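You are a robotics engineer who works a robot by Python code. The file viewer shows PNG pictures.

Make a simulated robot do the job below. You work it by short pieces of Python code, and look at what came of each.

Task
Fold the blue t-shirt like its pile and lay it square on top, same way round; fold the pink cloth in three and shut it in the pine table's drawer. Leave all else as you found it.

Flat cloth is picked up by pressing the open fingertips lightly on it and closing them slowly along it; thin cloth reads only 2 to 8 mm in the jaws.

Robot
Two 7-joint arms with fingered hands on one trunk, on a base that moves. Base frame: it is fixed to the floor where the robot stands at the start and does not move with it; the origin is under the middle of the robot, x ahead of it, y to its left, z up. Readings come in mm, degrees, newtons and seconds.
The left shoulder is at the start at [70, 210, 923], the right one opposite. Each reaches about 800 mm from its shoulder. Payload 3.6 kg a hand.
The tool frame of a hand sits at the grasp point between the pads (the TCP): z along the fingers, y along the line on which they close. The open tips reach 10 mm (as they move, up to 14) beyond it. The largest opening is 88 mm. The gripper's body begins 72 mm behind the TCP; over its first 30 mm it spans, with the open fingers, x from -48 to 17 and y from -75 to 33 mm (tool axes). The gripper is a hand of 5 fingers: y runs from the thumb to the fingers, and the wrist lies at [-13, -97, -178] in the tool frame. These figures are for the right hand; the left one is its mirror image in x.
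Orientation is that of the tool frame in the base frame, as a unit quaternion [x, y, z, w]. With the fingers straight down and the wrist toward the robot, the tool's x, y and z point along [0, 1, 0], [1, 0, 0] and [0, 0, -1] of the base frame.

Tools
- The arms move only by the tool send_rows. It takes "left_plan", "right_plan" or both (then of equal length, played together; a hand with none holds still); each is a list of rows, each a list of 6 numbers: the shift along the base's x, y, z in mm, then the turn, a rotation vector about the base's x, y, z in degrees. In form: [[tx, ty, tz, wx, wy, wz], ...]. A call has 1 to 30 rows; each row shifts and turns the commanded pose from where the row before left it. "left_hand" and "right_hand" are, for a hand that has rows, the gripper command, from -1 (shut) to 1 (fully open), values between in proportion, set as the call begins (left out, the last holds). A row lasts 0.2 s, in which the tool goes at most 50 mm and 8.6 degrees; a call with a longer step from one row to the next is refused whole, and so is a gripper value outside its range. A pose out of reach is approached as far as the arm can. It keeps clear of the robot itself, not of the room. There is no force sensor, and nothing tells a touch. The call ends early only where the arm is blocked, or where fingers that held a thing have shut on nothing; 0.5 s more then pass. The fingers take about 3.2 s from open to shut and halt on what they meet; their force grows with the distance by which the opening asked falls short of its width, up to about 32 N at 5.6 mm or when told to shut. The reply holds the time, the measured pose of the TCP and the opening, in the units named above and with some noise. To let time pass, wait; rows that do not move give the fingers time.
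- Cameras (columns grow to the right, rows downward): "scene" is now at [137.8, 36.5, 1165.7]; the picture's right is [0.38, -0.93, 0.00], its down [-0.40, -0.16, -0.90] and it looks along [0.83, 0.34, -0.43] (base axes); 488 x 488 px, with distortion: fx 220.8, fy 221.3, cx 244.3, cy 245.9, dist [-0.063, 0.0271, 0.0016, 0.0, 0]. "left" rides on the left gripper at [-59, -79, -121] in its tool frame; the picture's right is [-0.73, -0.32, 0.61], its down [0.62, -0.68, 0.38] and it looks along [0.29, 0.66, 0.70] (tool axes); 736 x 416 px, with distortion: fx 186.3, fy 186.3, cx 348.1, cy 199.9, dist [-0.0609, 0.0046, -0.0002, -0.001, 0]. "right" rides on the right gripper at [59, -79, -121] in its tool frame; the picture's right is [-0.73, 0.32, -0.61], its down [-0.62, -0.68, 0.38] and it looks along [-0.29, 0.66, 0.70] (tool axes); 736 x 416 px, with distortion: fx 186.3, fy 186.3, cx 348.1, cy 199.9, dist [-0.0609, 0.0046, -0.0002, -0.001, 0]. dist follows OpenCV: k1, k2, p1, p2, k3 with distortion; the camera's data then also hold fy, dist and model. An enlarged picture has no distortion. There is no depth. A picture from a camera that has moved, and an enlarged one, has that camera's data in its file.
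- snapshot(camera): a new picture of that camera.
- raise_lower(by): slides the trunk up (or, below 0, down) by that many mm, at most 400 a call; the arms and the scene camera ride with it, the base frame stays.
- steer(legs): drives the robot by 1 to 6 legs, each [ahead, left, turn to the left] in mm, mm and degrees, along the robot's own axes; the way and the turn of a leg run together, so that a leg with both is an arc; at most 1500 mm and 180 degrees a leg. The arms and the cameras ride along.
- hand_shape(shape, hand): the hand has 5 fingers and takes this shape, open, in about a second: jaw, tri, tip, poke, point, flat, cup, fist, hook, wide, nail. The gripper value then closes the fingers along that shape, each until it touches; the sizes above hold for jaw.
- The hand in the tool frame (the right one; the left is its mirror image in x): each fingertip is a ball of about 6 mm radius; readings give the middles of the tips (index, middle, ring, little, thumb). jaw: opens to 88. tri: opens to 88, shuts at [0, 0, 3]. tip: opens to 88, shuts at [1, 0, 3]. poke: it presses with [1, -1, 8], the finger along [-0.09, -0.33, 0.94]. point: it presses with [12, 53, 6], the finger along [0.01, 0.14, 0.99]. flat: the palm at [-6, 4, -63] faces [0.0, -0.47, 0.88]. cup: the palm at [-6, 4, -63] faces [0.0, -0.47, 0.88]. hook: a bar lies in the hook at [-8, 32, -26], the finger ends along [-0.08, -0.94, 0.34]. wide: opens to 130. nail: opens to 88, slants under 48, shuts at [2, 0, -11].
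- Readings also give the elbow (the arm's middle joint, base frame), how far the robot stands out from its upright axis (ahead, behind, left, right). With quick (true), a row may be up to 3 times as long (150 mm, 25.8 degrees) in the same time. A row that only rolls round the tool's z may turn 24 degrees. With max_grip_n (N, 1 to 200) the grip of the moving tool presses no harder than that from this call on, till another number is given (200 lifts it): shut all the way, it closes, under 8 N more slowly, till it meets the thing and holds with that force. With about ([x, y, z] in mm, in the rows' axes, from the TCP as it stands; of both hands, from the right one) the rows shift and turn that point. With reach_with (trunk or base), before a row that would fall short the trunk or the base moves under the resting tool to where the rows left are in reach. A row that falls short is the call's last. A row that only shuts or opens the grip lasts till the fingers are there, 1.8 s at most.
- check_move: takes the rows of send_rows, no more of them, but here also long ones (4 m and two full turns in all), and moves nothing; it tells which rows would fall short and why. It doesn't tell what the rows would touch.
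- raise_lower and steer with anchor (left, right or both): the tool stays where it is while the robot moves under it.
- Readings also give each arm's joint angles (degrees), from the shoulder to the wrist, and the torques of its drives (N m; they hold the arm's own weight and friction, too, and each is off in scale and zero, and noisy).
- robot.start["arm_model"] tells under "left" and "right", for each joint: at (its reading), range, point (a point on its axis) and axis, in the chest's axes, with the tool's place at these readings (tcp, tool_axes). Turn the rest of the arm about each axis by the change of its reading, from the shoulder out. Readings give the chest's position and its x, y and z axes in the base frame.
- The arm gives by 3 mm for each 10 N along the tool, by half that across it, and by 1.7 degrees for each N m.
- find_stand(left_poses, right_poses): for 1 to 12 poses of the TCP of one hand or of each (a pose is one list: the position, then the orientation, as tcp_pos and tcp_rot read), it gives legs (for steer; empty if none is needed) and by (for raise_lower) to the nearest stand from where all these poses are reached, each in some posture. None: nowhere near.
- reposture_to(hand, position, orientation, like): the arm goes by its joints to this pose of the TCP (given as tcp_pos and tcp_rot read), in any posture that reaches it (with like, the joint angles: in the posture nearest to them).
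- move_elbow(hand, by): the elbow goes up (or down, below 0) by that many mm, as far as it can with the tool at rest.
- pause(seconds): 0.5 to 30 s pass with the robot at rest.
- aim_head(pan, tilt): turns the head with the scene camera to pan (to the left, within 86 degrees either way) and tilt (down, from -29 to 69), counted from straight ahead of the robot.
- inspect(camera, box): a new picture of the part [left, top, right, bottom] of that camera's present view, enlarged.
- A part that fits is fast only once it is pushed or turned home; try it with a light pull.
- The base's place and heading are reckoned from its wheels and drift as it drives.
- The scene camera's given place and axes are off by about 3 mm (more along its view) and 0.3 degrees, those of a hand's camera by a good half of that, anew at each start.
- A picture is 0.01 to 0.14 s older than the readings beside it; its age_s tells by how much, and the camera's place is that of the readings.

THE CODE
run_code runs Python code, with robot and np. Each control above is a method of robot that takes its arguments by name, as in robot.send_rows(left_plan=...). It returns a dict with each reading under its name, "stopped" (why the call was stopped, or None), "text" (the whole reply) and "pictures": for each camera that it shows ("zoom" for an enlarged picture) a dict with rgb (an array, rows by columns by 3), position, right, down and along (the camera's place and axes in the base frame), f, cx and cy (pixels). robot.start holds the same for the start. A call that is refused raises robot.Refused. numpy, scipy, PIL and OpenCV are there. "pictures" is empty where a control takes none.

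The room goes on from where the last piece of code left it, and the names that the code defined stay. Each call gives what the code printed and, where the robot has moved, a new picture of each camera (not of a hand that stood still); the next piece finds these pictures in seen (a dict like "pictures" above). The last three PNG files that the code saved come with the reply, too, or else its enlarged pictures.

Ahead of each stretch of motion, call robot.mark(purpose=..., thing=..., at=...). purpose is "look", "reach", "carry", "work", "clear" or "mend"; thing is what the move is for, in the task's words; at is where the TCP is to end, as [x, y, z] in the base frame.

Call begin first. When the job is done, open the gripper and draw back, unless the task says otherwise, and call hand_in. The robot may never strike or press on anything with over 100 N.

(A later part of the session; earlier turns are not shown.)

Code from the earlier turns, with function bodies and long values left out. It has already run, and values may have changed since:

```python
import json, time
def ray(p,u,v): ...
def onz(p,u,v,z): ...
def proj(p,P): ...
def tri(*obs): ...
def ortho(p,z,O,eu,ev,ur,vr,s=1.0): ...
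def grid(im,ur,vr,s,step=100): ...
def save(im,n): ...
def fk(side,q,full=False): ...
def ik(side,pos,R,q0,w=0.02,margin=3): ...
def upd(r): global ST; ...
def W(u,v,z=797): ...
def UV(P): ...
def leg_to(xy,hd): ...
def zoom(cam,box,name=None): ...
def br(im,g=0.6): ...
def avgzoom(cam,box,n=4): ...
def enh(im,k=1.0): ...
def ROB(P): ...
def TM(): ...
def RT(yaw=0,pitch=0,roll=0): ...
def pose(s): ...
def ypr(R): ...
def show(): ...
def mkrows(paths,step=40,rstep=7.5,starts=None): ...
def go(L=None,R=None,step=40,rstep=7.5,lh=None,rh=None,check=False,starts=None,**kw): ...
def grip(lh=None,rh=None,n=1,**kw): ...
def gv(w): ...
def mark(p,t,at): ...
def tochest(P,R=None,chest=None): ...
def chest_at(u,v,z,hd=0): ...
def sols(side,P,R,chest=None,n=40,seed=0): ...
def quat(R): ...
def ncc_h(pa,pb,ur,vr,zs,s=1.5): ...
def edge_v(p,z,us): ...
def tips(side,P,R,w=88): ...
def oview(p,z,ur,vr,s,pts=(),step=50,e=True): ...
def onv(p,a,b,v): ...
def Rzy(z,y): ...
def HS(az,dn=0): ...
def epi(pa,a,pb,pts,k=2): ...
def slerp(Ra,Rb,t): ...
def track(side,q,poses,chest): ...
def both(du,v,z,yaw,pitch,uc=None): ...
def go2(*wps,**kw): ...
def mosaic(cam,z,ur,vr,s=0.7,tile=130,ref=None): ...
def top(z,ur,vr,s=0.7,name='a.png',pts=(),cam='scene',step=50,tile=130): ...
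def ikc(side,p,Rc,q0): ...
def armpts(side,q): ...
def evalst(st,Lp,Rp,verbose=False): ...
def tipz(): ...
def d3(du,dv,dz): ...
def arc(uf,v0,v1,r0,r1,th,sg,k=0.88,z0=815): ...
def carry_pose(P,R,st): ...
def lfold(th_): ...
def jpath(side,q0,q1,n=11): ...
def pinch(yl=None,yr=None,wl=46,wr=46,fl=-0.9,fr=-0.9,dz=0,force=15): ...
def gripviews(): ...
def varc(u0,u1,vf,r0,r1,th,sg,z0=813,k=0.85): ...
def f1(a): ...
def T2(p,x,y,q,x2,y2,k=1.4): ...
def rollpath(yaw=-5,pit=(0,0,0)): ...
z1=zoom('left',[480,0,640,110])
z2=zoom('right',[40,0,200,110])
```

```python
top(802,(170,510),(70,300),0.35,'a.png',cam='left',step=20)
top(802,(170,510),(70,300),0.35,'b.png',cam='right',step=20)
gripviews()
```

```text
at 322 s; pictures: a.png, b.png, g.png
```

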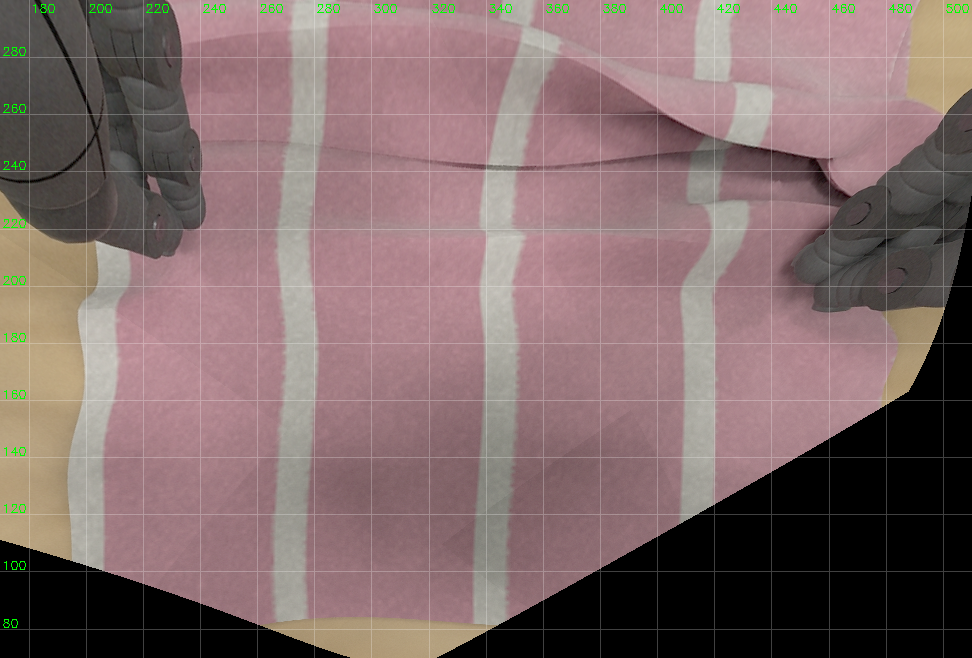

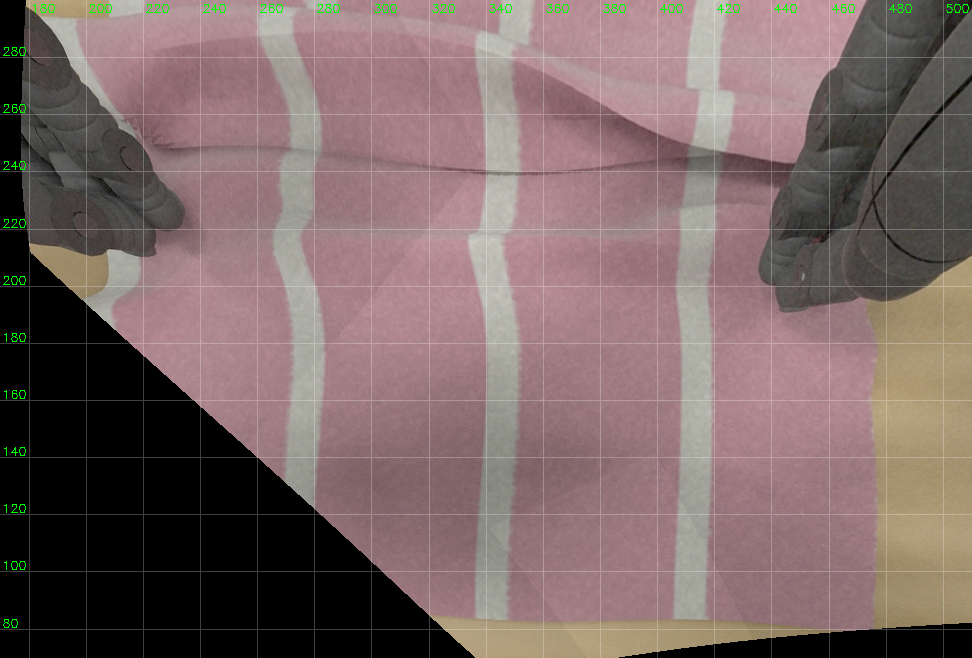

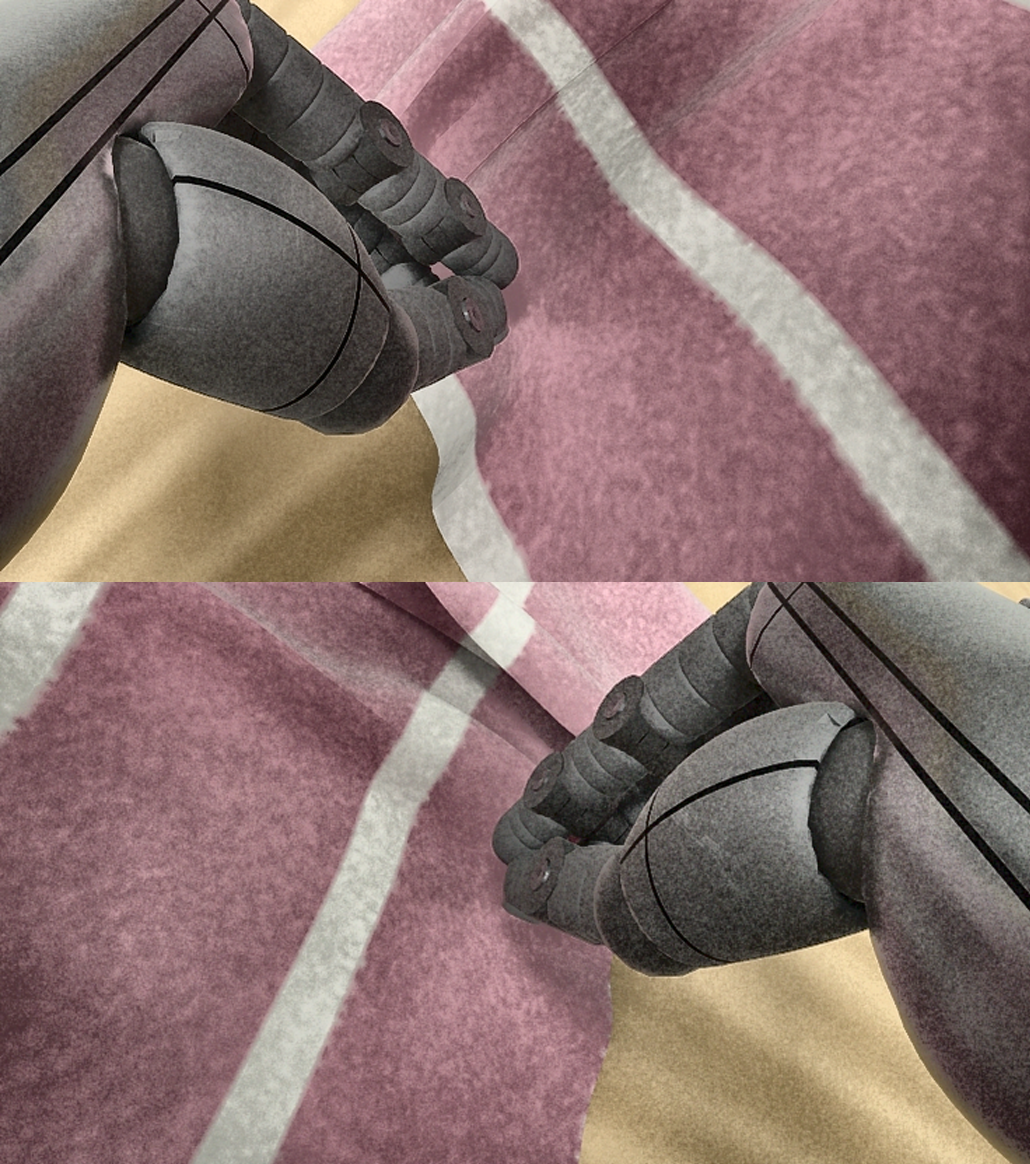

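```python
import linecache
print(pinch.__code__.co_filename, top.__code__.co_filename)
ks=[k for k in linecache.cache if k.startswith('<') or 'piece' in k or 'cell' in k]
print(len(ks),ks[:5],ks[-5:])
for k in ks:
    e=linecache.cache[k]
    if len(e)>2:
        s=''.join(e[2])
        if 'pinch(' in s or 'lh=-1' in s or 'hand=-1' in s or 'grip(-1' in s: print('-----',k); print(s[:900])
```

```text
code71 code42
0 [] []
at 322 s; pictures: none, as the robot has not moved
```

```python
def hp(v,z,p,uc=336.5,du=115.5,y=12): return both(du,v,z,y,p,uc)
path=[hp(88,809,1.2),hp(104,809,1.2),hp(150,900,8),hp(230,1060,22),hp(290,1225,38),hp(385,1215,38,350),hp(350,1160,35,350),hp(220,1040,22,350),hp(80,915,8,350),hp(105,890,3,350),hp(145,850,0,350),hp(165,815,-5,350)]
print(evalst((343,-337,1232,-1.1),[a for a,b in path],[b for a,b in path],True))
r=go2(*path,check=True)
```

```text
left [ 42.  49. -86. 117.   9. -62.  75.] 0.0
right [ 47.  44. -91. 115.  10. -64.  77.] 0.0
left [ 48.  48. -90. 115.  12. -60.  77.] 0.0
right [ 52.  43. -95. 112.  13. -61.  78.] 0.0
left [ 66.  51. -96. 120.  18. -62.  80.] 0.0
right [  69.   45. -100.  118.   19.  -62.   82.] 0.0
left [ 88.  52. -96. 120.  28. -59.  78.] 0.0
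right [ 91.  46. -99. 117.  28. -59.  80.] 0.0
left [102.  50. -91. 112.  32. -54.  73.] 0.0
right [103.  44. -93. 109.  32. -55.  75.] 0.0
left [ 93.  37. -83.  86.  34. -45.  61.] 0.0
right [ 93.  35. -83.  84.  35. -43.  59.] 0.0
left [ 87.  41. -83.  96.  28. -49.  66.] 0.0
right [ 86.  39. -82.  94.  29. -48.  63.] 0.0
left [ 86.  50. -98. 121.  23. -61.  82.] 0.0
right [ 85.  49. -96. 120.  24. -59.  79.] 0.0
left [  75.   51. -111.  135.   13.  -72.   94.] 0.2
right [  74.   51. -109.  134.   13.  -70.   90.] 0.1
left [  74.   48. -108.  126.   20.  -66.   88.] 0.1
right [  72.   48. -106.  125.   21.  -64.   85.] 0.1
left [  65.   44. -100.  112.   24.  -59.   79.] 0.0
right [ 65.  43. -99. 110.  25. -58.  75.] 0.0
left [ 61.  40. -96. 100.  31. -56.  70.] 0.0
right [ 61.  39. -95.  99.  32. -55.  67.] 0.0
(np.float64(0.2), np.float64(0.88), 144, 153)
38 rows: every row is in reach
left fingertips at the last pose, as now bent (base frame): [[869.0, 528.0, 811.0], [865.0, 543.0, 812.0], [864.0, 556.0, 815.0], [865.0, 569.0, 826.0], [860.0, 532.0, 815.0]]
right fingertips at the last pose, as now bent (base frame): [[945.0, 323.0, 811.0], [951.0, 310.0, 812.0], [959.0, 298.0, 815.0], [969.0, 289.0, 824.0], [943.0, 315.0, 813.0]]
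at 322 s; pictures: scene
```

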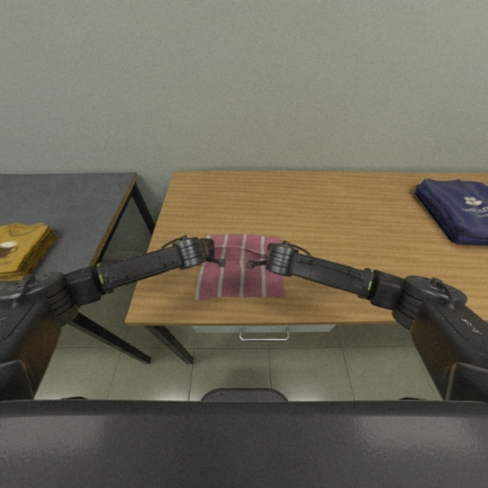

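```python
mark('mend','pink cloth',W(452,90,809))
r=go(L=[(W(232,165,840),RT(-8,1.2)),(W(221,88,832),RT(-10,1.2))],R=[(W(443,155,840),RT(2,1.2)),(W(452,90,832),RT(10,1.2))],step=22,lh=gv(30),rh=gv(30))
show(); tipz()
pts=np.vstack([tips('left',W(221,88,809),RT(-10,1.2),30),tips('right',W(452,90,809),RT(10,1.2),30)])
top(802,(170,510),(20,180),0.35,'a.png',pts,cam='left',step=20,tile=220)
top(802,(170,510),(20,180),0.35,'b.png',pts,cam='right',step=20,tile=220)
```

```text
left uvz [221.4  87.9 831.9] ypr [-9.9  1.7 -0.2] w 31.6 q [42.9, 49.4, -83.4, 121.5, 10.7, -67.2, 75.4] elb [ -77.8 -109.2 1072. ]
right uvz [451.9  89.1 831.8] ypr [9.6 1.4 0. ] w 29.2 q [44.5, 44.7, -84.4, 119.5, 11.5, -69.2, 74.8] elb [ 752.1 -105.6 1064. ]
robot uv [ 342.9 -336.7 1231.4] hd -1.1 t 323.5
left [[230.4, 108.4, 829.1], [215.2, 109.6, 829.4], [202.2, 112.3, 832.4], [190.3, 116.1, 843.0], [218.2, 66.1, 829.8]]
right [[442.8, 108.6, 828.4], [456.8, 111.4, 829.2], [470.6, 113.2, 832.5], [482.3, 118.2, 842.5], [455.9, 67.7, 829.0]]
at 324 s; pictures: scene, right, left, a.png, b.png
```

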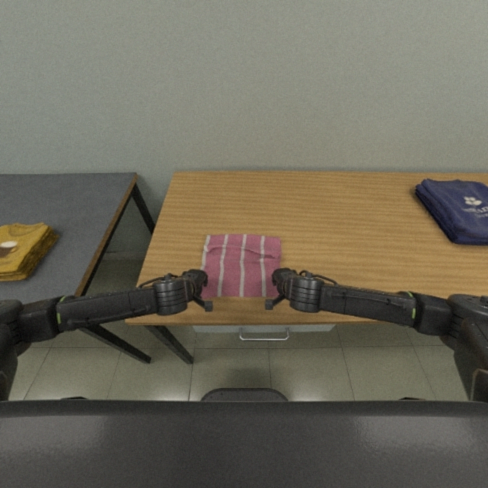

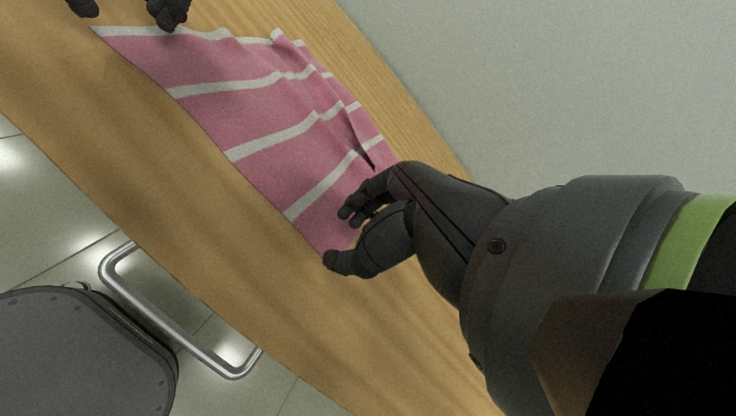

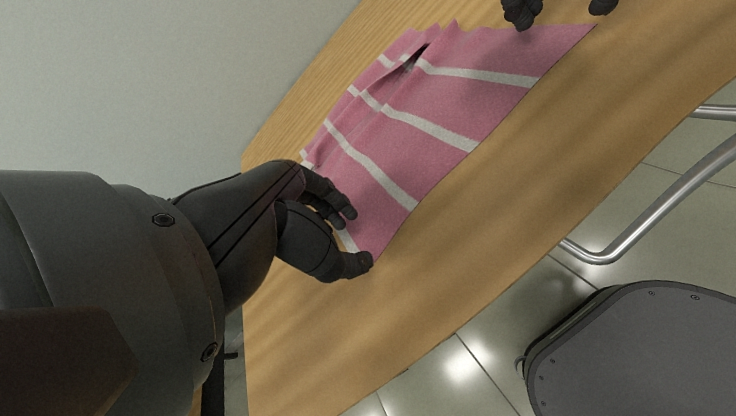

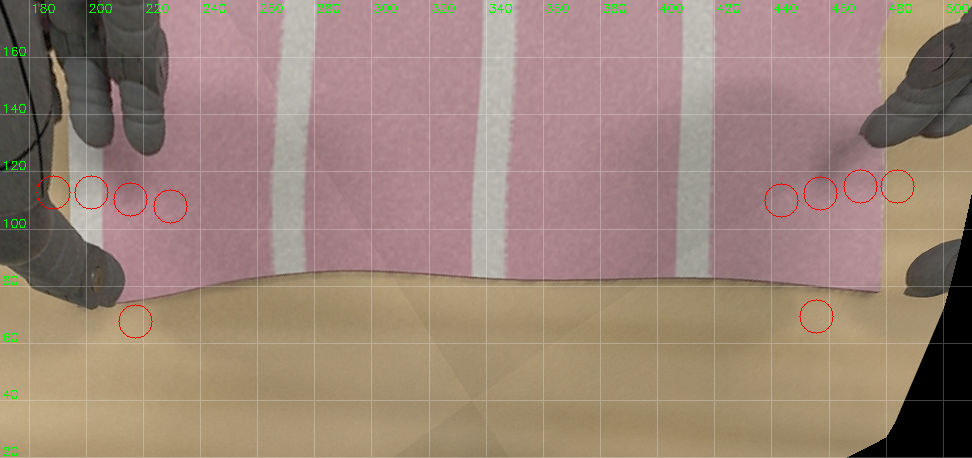

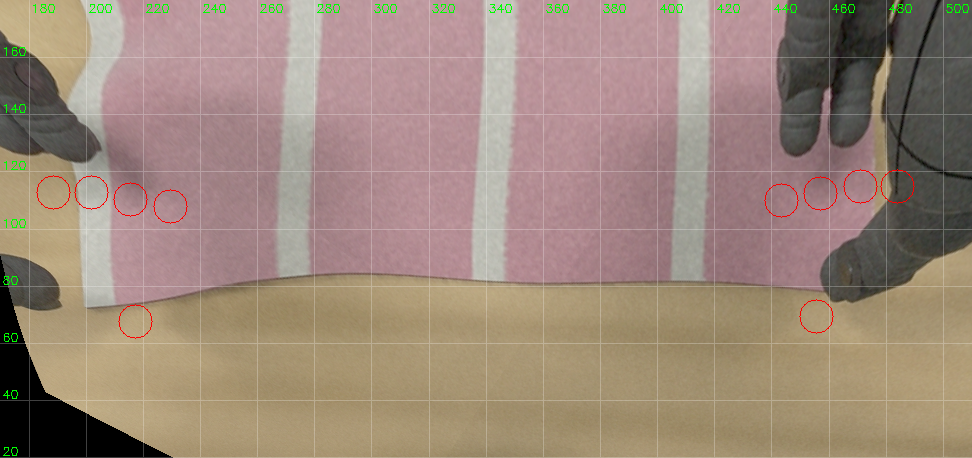

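```python
HLp=zoom('left',[545,85,736,275]); HRp=zoom('right',[85,225,275,390])
save(np.vstack([enh(HLp['rgb'],1.3),enh(HRp['rgb'],1.3)]),'h.png')
r=go(L=[(W(222,85,816),RT(-10,1.0)),(W(222,85,808.5),RT(-10,1.0))],R=[(W(452,89.5,816),RT(10,1.0)),(W(452,89.5,808.5),RT(10,1.0))],step=[12,5]); show()
r=pinch(-10,10,31,30,0.9,0.9,force=15)
z1=zoom('left',[470,0,640,110]); z2=zoom('right',[40,0,210,110]); save(np.vstack([enh(z1['rgb'],1.3),enh(z2['rgb'],1.3)]),'a.png')
gripviews()
```

```text
left uvz [222.1  85.  810.3] ypr [-10.    0.7   0.1] w 30.9 q [42.4, 48.0, -85.5, 118.2, 9.3, -65.3, 76.6] elb [ -72.  -108.1 1066. ]
right uvz [451.6  90.  810.3] ypr [10.3  0.9  0.1] w 31.3 q [44.0, 43.7, -86.2, 115.6, 10.4, -65.6, 75.3] elb [ 747.6 -106.  1059. ]
robot uv [ 342.9 -336.7 1232. ] hd -1.1 t 325.0
left uvz [225.7  98.8 811.1] ypr [-10.    0.7   0.2] w 0.0 q [43.5, 46.5, -84.8, 115.6, 11.3, -64.5, 75.1] elb [ -66.1 -100.7 1065. ]
right uvz [450.1 102.7 811.3] ypr [10.3  0.9  0.1] w 0.0 q [45.0, 42.6, -85.6, 113.3, 12.1, -64.7, 74.0] elb [ 743.4 -100.2 1060. ]
robot uv [ 342.9 -336.7 1231.9] hd -1.1 t 327.2
[[-5.8, -4.6, 0.8], [9.1, 3.3, 4.0], [22.9, -1.5, -0.3], [35.1, 0.3, -9.6], [0.3, -7.2, 1.7]] [[7.1, 0.1, 2.3], [-7.3, 2.3, 4.5], [-23.5, -1.3, 0.2], [-36.5, 0.6, -9.4], [-0.2, -10.7, 3.7]]
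at 328 s; pictures: scene, right, left, h.png, a.png, g.png
```

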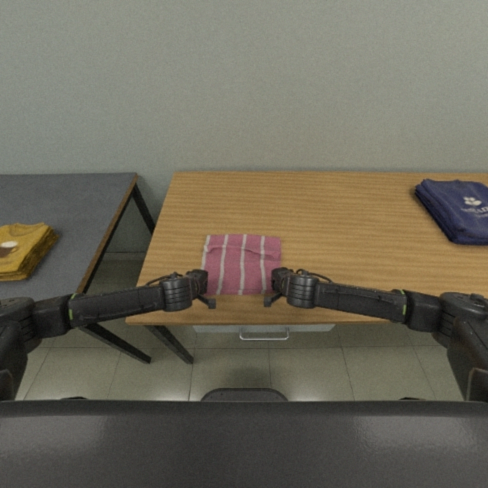

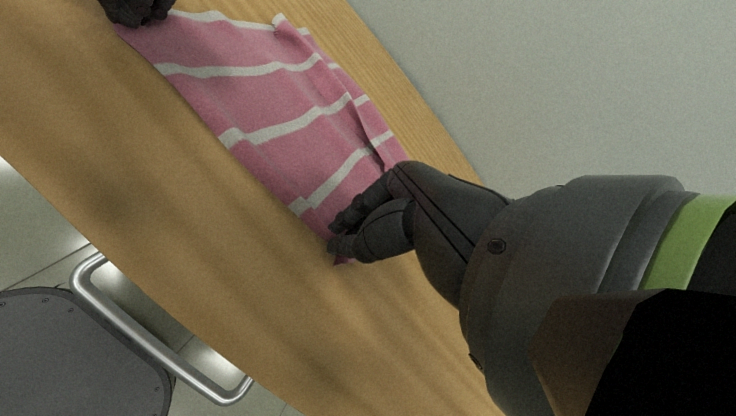

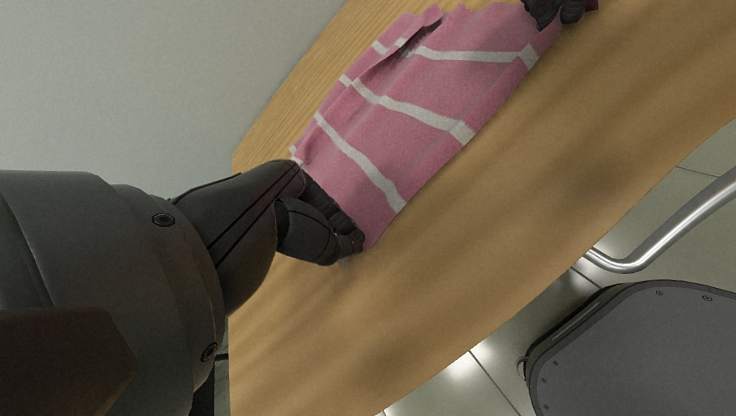

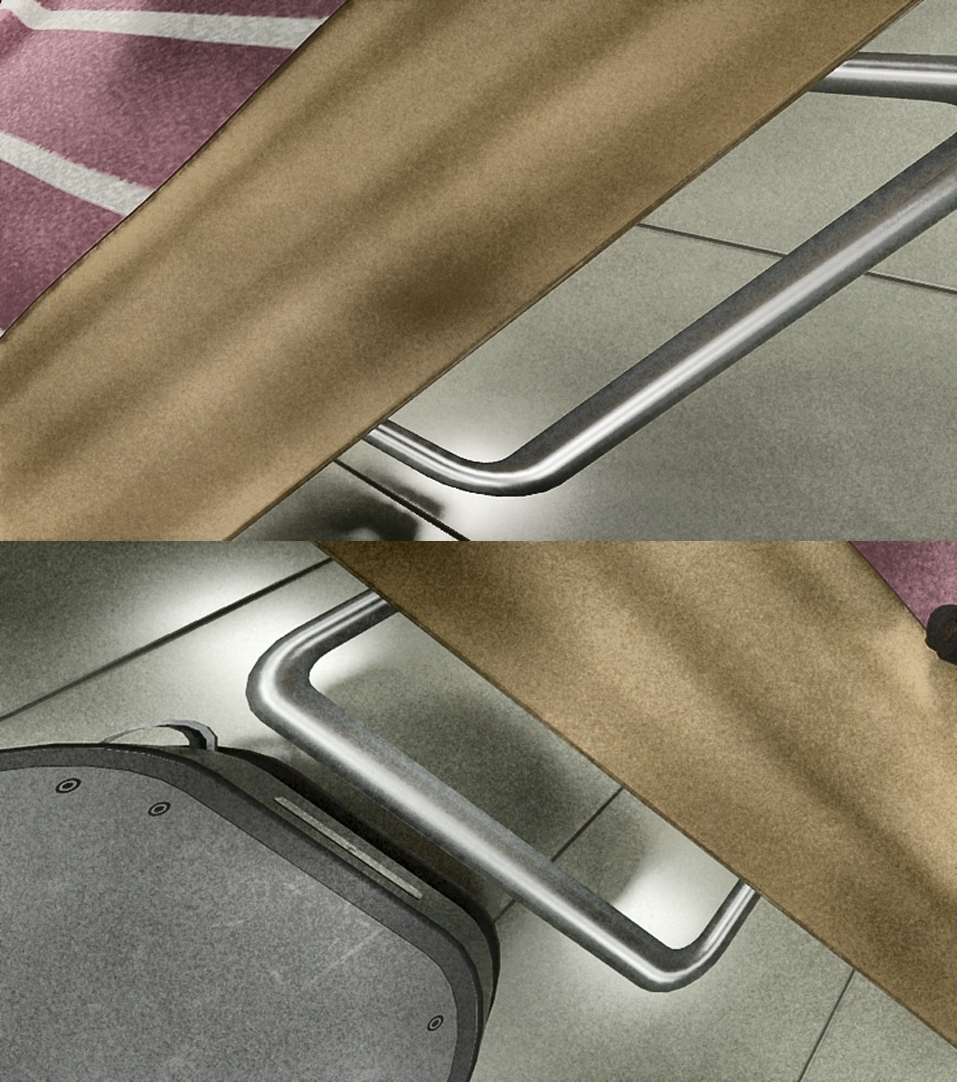

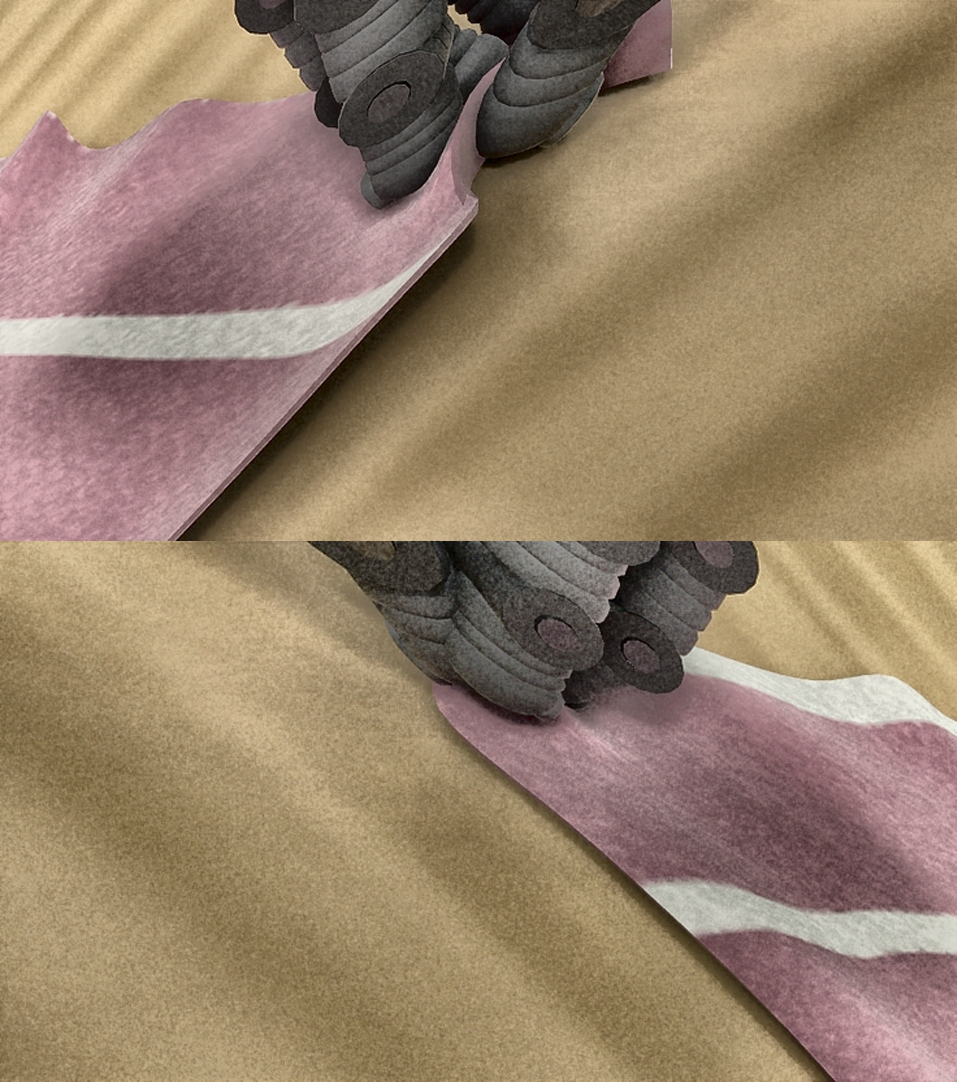

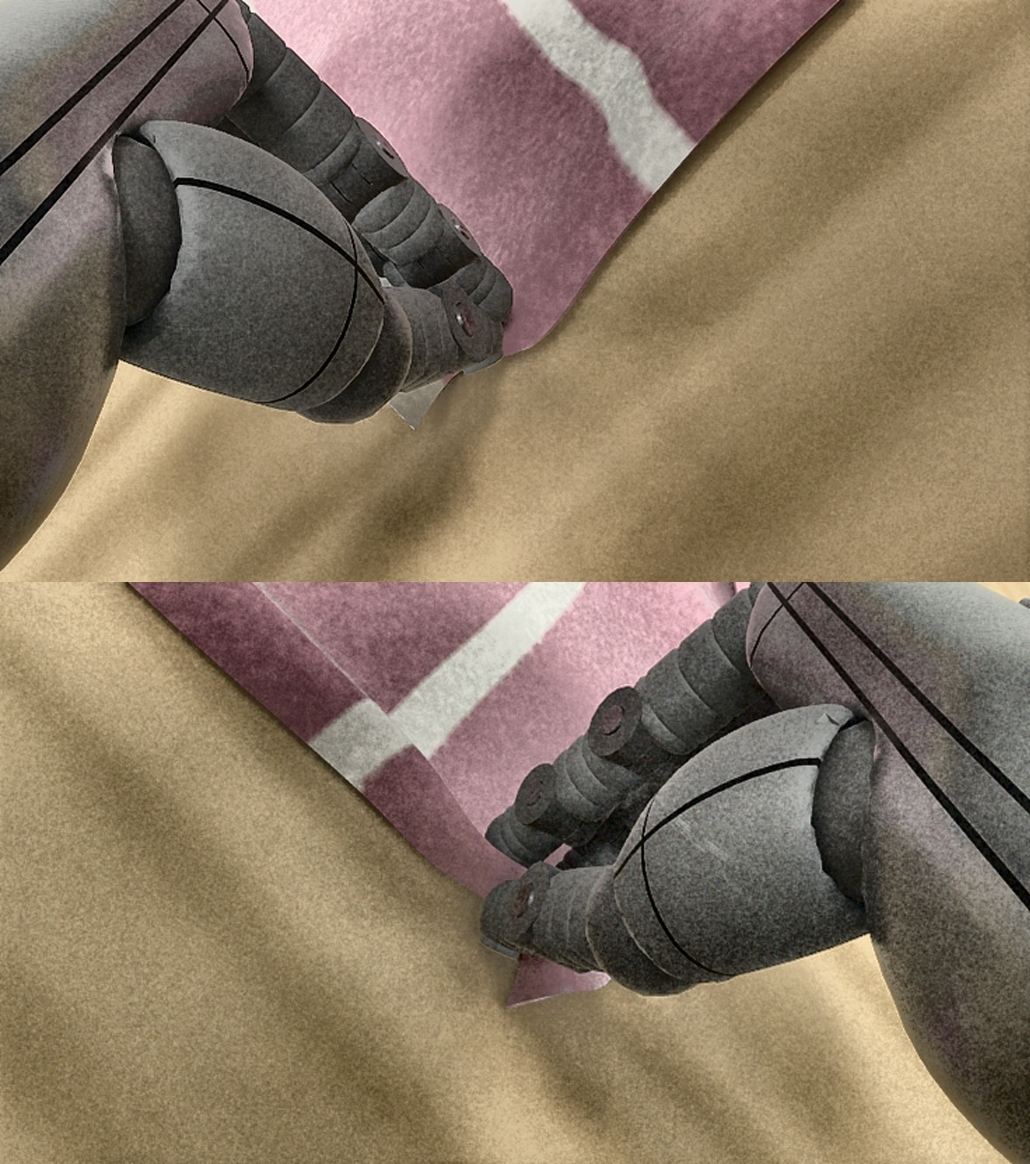

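```python
mark('mend','pink cloth',W(450,290,1225))
r=go(L=[(W(226,108,845),RT(-10,4))],R=[(W(450,111,845),RT(10,4))],step=10); show()
z1=zoom('left',[470,0,640,110]); z2=zoom('right',[40,0,210,110]); save(np.vstack([enh(z1['rgb'],1.3),enh(z2['rgb'],1.3)]),'a.png')
gripviews()
```

```text
left uvz [225.1 108.  842.9] ypr [-10.    3.8   0.3] w 0.0 q [44.8, 48.3, -82.8, 120.1, 10.8, -66.9, 74.8] elb [ -73.7 -101.1 1074. ]
right uvz [449.6 111.4 841.7] ypr [10.1  4.  -0.1] w 0.0 q [46.1, 44.0, -83.7, 117.6, 11.2, -67.5, 74.0] elb [ 749.1  -99.1 1067. ]
robot uv [ 342.9 -336.7 1231.8] hd -1.1 t 329.0
at 329 s; pictures: scene, right, left, a.png, g.png
```

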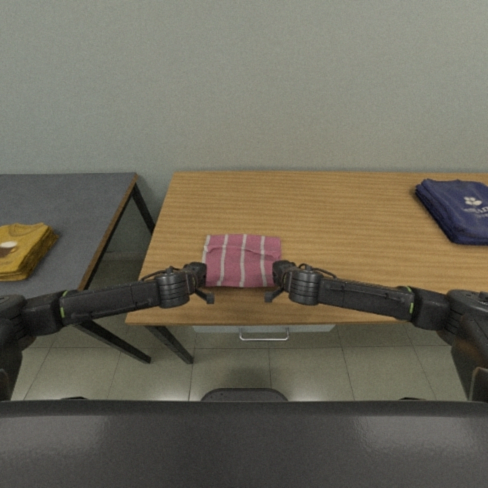

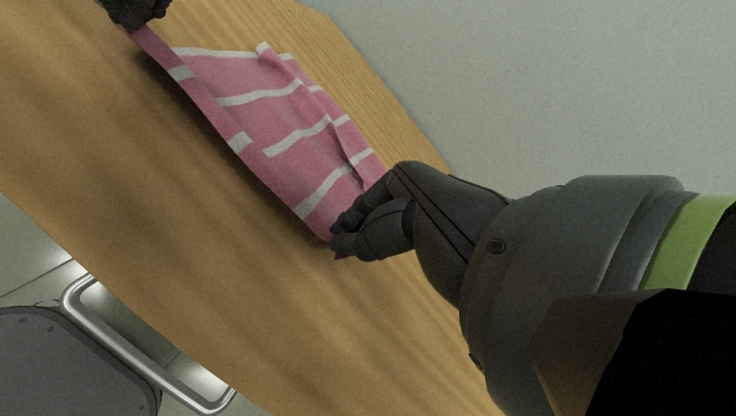

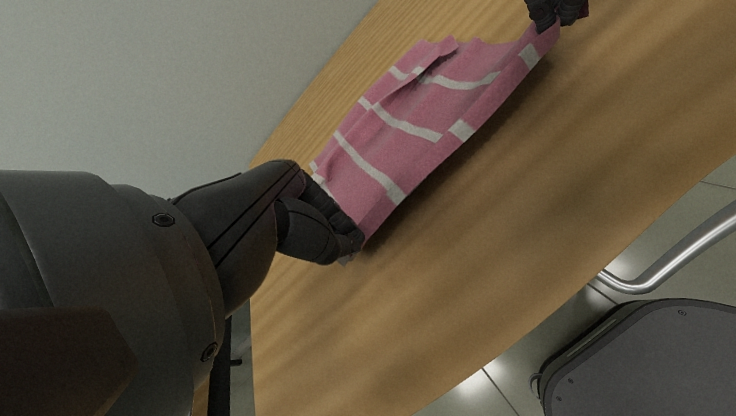

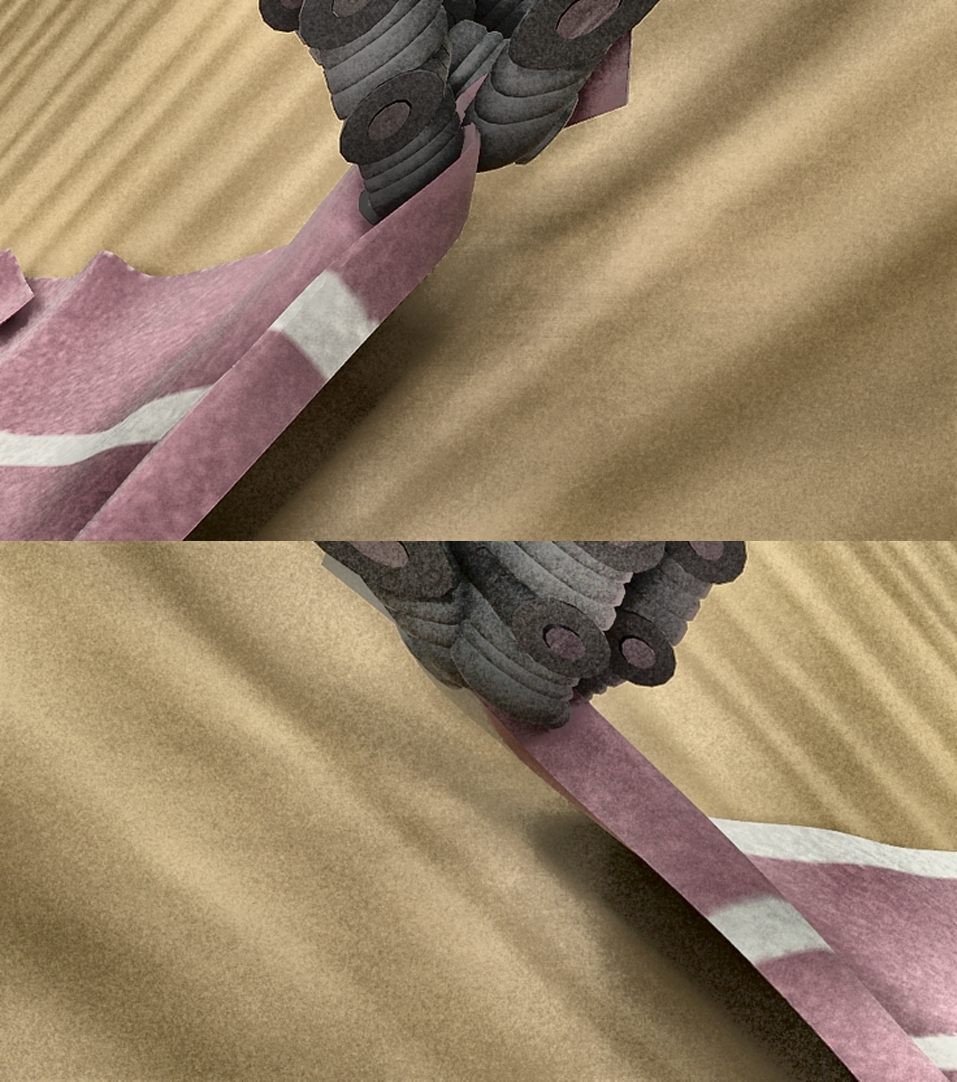

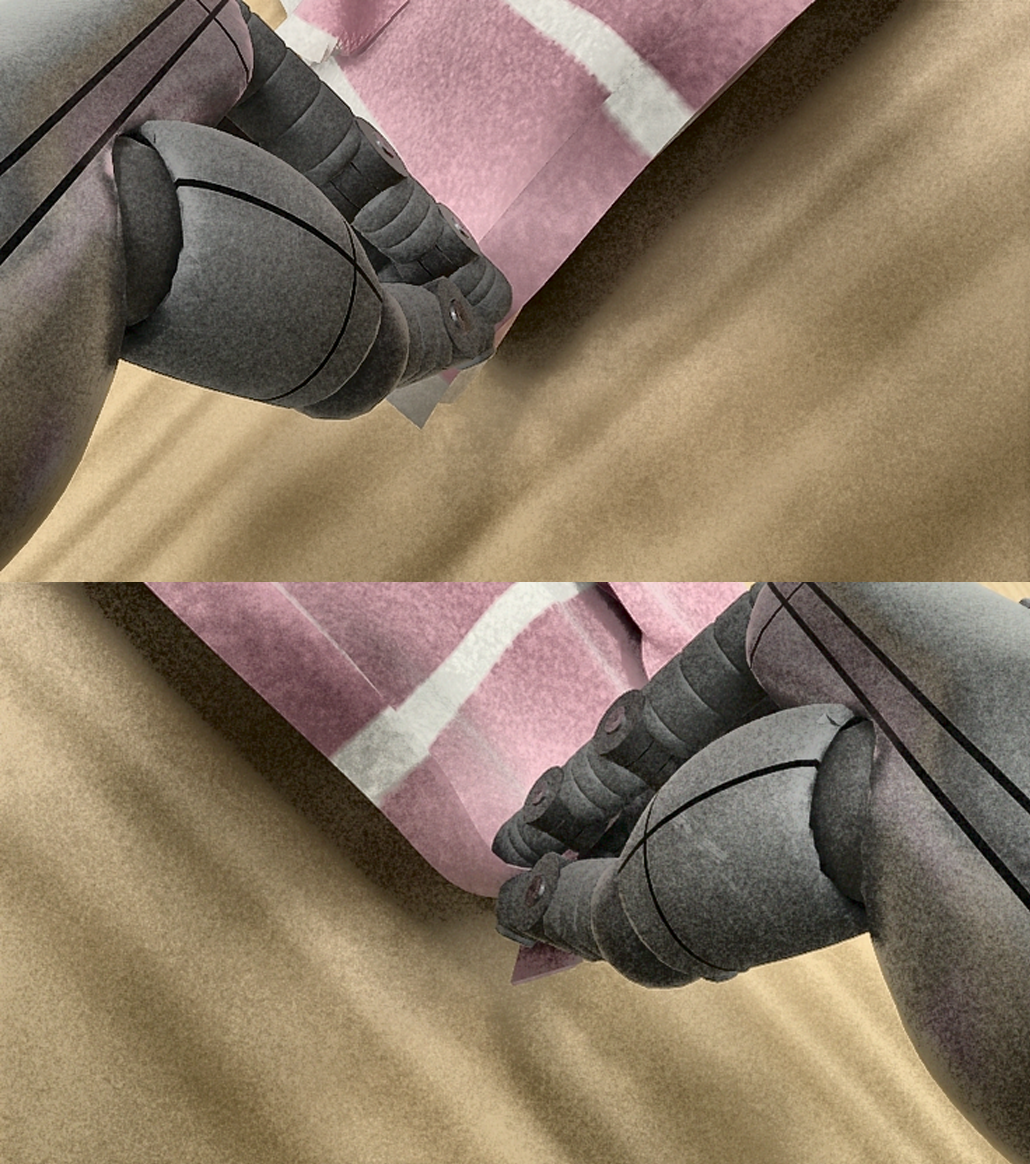

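```python
def hp(v,z,p,uc=337.5,du=113,y=10): return both(du,v,z,y,p,uc)
w=[hp(160,920,9),hp(240,1060,22),hp(320,1170,33,345),hp(375,1232,38,355)]
r=go2(*w,check=True)
if 'short' not in r['text']:
    go2(*w,step=[20,24,22,16]); show()
    time.sleep(2)
    z=avgzoom('scene',[165,110,325,300],3); save(enh(z['rgb'],2),'a.png')
```

```text
15 rows: every row is in reach
left fingertips at the last pose, as now bent (base frame): [[1063.0, 596.0, 1229.0], [1070.0, 611.0, 1231.0], [1060.0, 623.0, 1231.0], [1052.0, 634.0, 1240.0], [1061.0, 603.0, 1227.0]]
right fingertips at the last pose, as now bent (base frame): [[1143.0, 393.0, 1231.0], [1150.0, 380.0, 1230.0], [1154.0, 367.0, 1232.0], [1157.0, 354.0, 1241.0], [1141.0, 385.0, 1226.0]]
left uvz [ 242.6  375.9 1231.6] ypr [-9.9 38.4 -0.2] w 0.0 q [83.2, 33.2, -65.1, 89.1, 29.1, -55.9, 51.8] elb [  -7.8    6.6 1212. ]
right uvz [ 469.   375.3 1232.3] ypr [10.  37.9  0. ] w 0.0 q [84.0, 33.9, -65.6, 87.8, 32.1, -53.7, 49.4] elb [ 707.3   -5.5 1215. ]
robot uv [ 342.9 -336.7 1231.2] hd -1.1 t 335.0
at 336 s; pictures: scene, right, left, a.png
```

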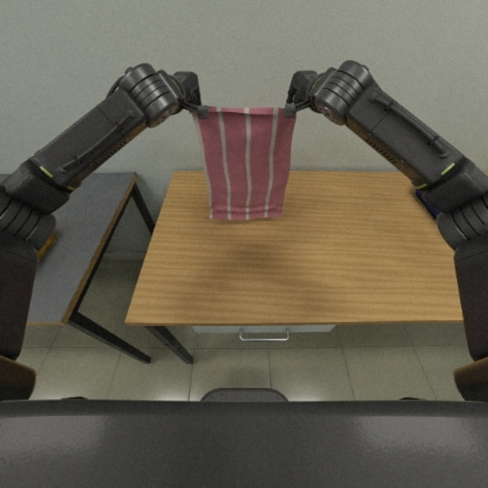

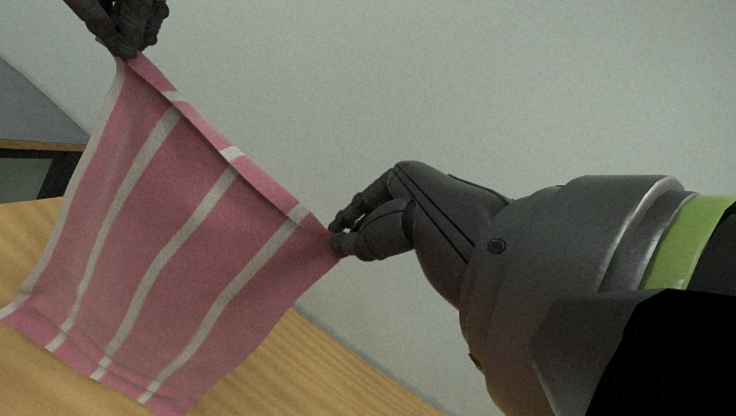

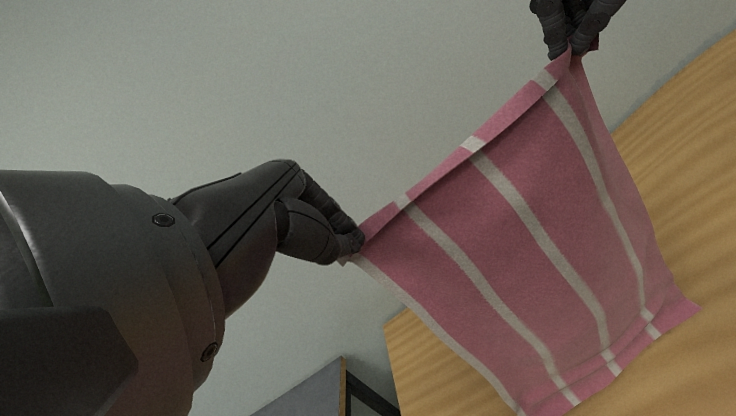

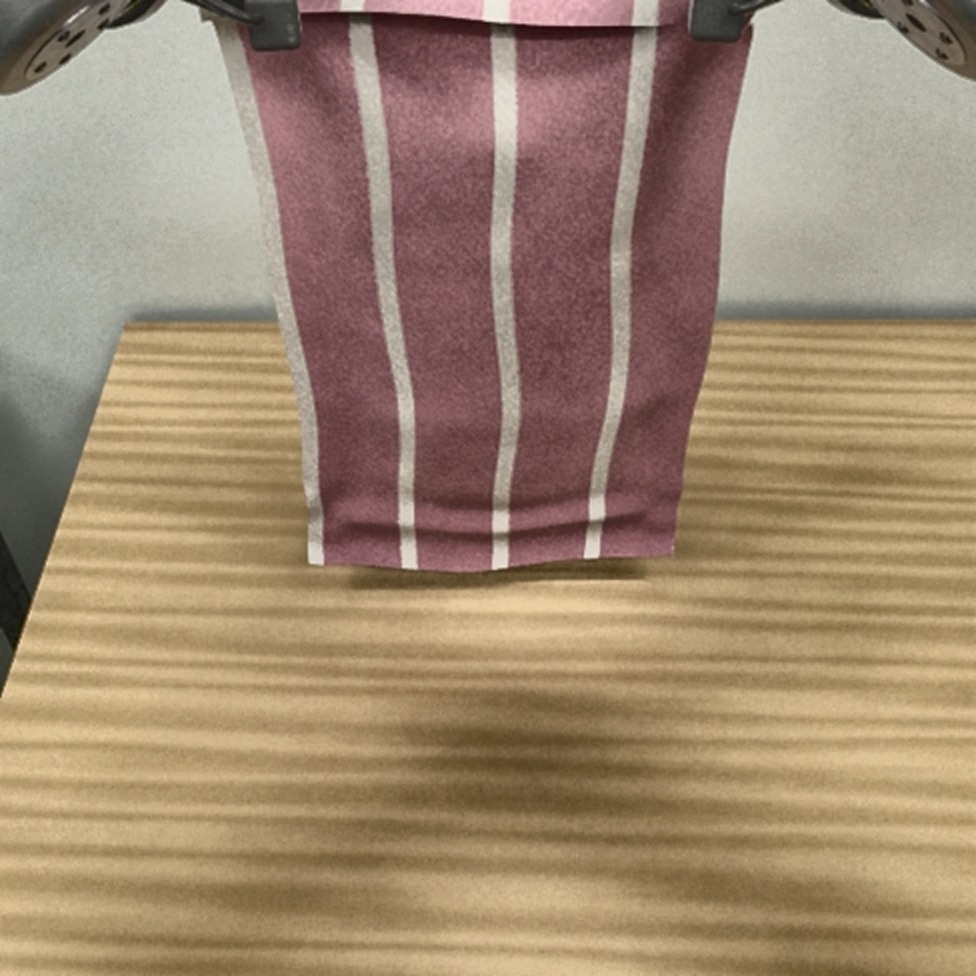

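```python
Zs=avgzoom('scene',[200,170,290,235],3); zl=avgzoom('left',[500,270,720,416],3); zr=avgzoom('right',[0,270,220,416],3)
save(enh(Zs['rgb'],2),'a.png'); save(enh(zl['rgb'],1.4),'b.png'); save(enh(zr['rgb'],1.4),'c.png')
```

```text
at 336 s; pictures: a.png, b.png, c.png
```

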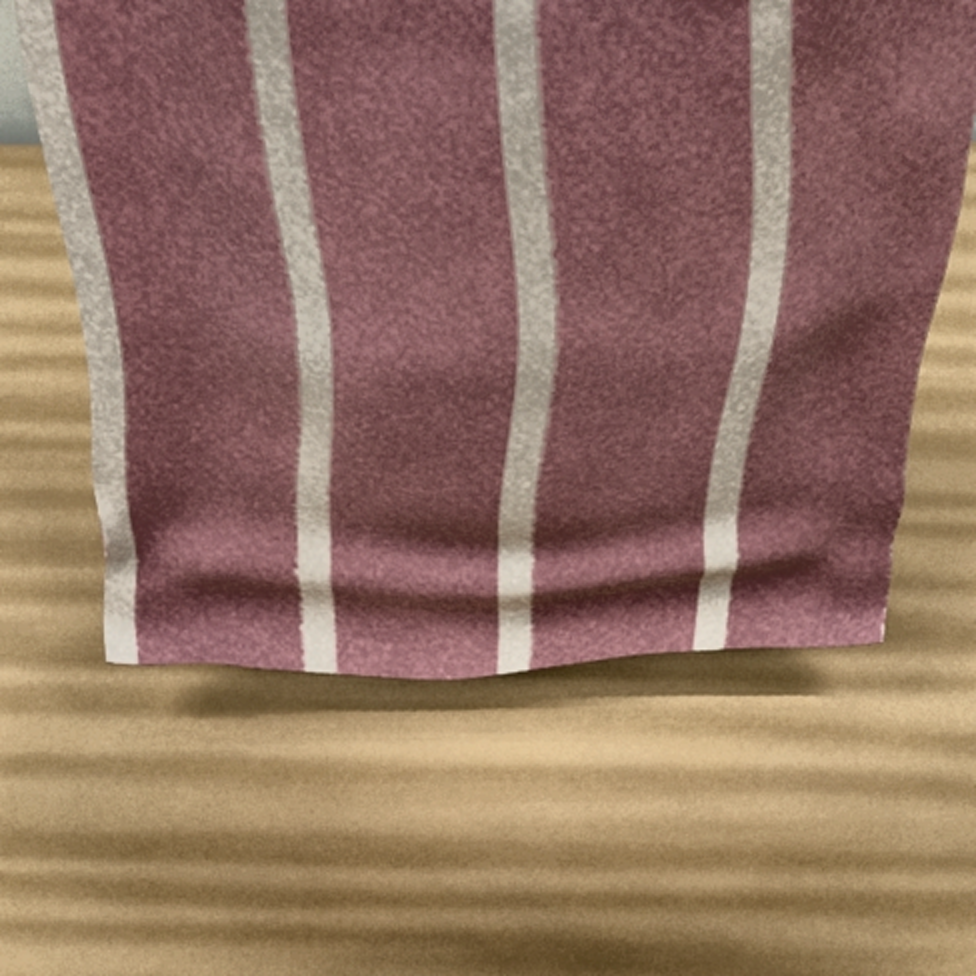

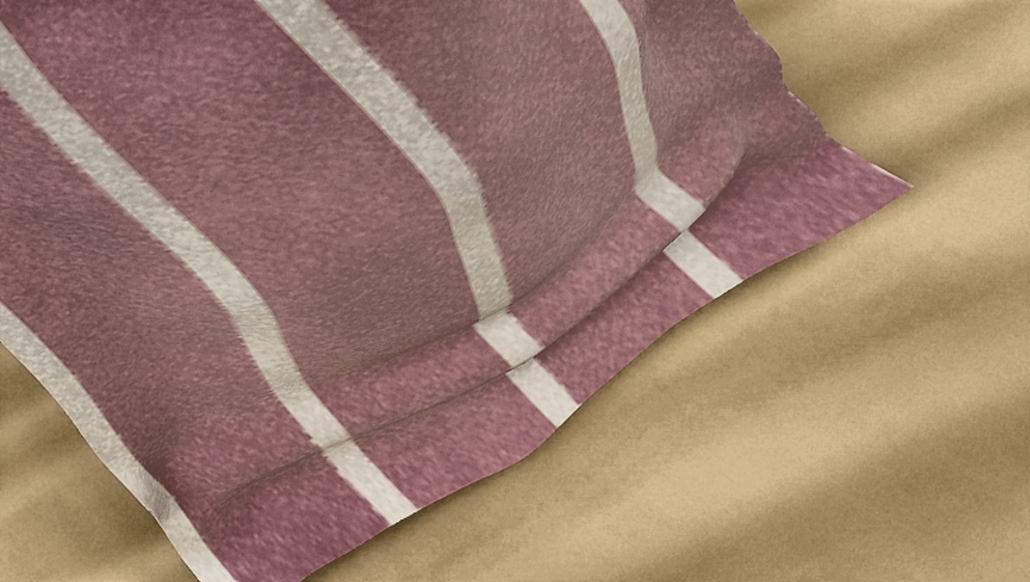

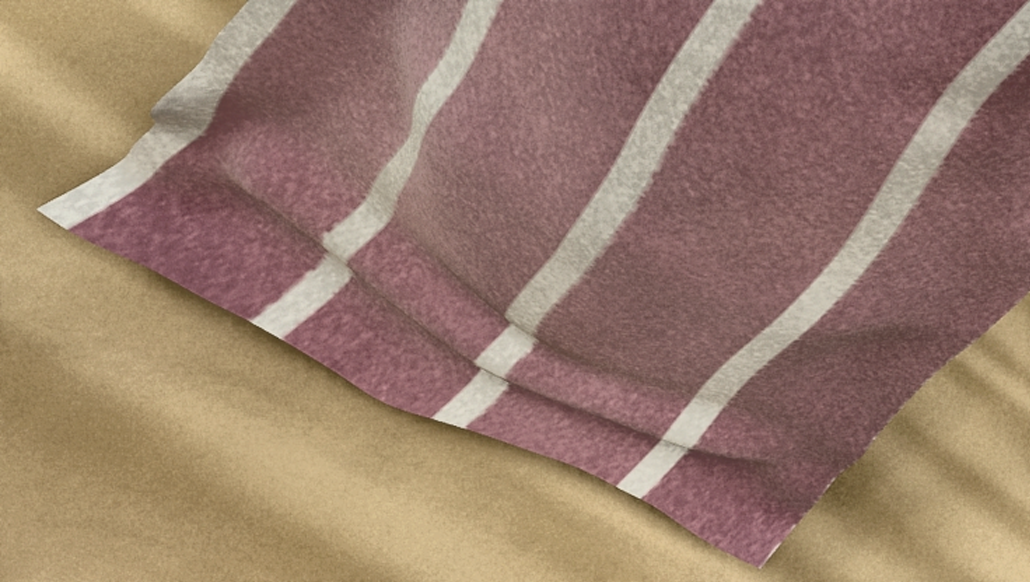

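```python
def T3(a,b,c,ka=2,kb=1.4):
    o=[]
    if a: o.append((Zs,a[0]/ka,a[1]/ka))
    if b: o.append((zl,b[0]/kb,b[1]/kb))
    if c: o.append((zr,c[0]/kb,c[1]/kb))
    X,e=tri(*o); return UV(X),e
for nm,a,b,c in [('cornerR',(884,641),(912,186),(762,568)),('cornerL',(106,661),None,(37,210)),('e2',(320,671),(402,517),(266,330)),('e3',(513,672),(568,416),(450,423)),('e4',(710,650),(728,289),(630,491)),('k3',(515,598),(525,364),(492,372)),('k3b',(517,548),(494,317),(522,327)),('k2',(315,590),(338,442),(338,258)),('k4',(718,572),(692,222),(678,444))]:
    print(nm,*T3(a,b,c))
```

```text
cornerR [498.7 393.3 838.7] [1.0, 1.6, 1.9]
cornerL [222.7 385.5 840.3] [0.5, 0.5]
e2 [297.3 389.1 830.1] [0.3, 1.4, 1.5]
e3 [366.7 392.1 826. ] [0.5, 1.6, 1.8]
e4 [437.  395.6 833. ] [0.8, 1.7, 2.2]
k3 [366.5 392.2 861.3] [0.3, 2.0, 1.8]
k3b [366.6 392.5 886.4] [1.6, 1.8, 3.2]
k2 [297.8 395.9 863.2] [0.4, 1.4, 1.6]
k4 [437.9 394.8 871.7] [1.6, 1.9, 2.0]
at 336 s; pictures: none, as the robot has not moved
```

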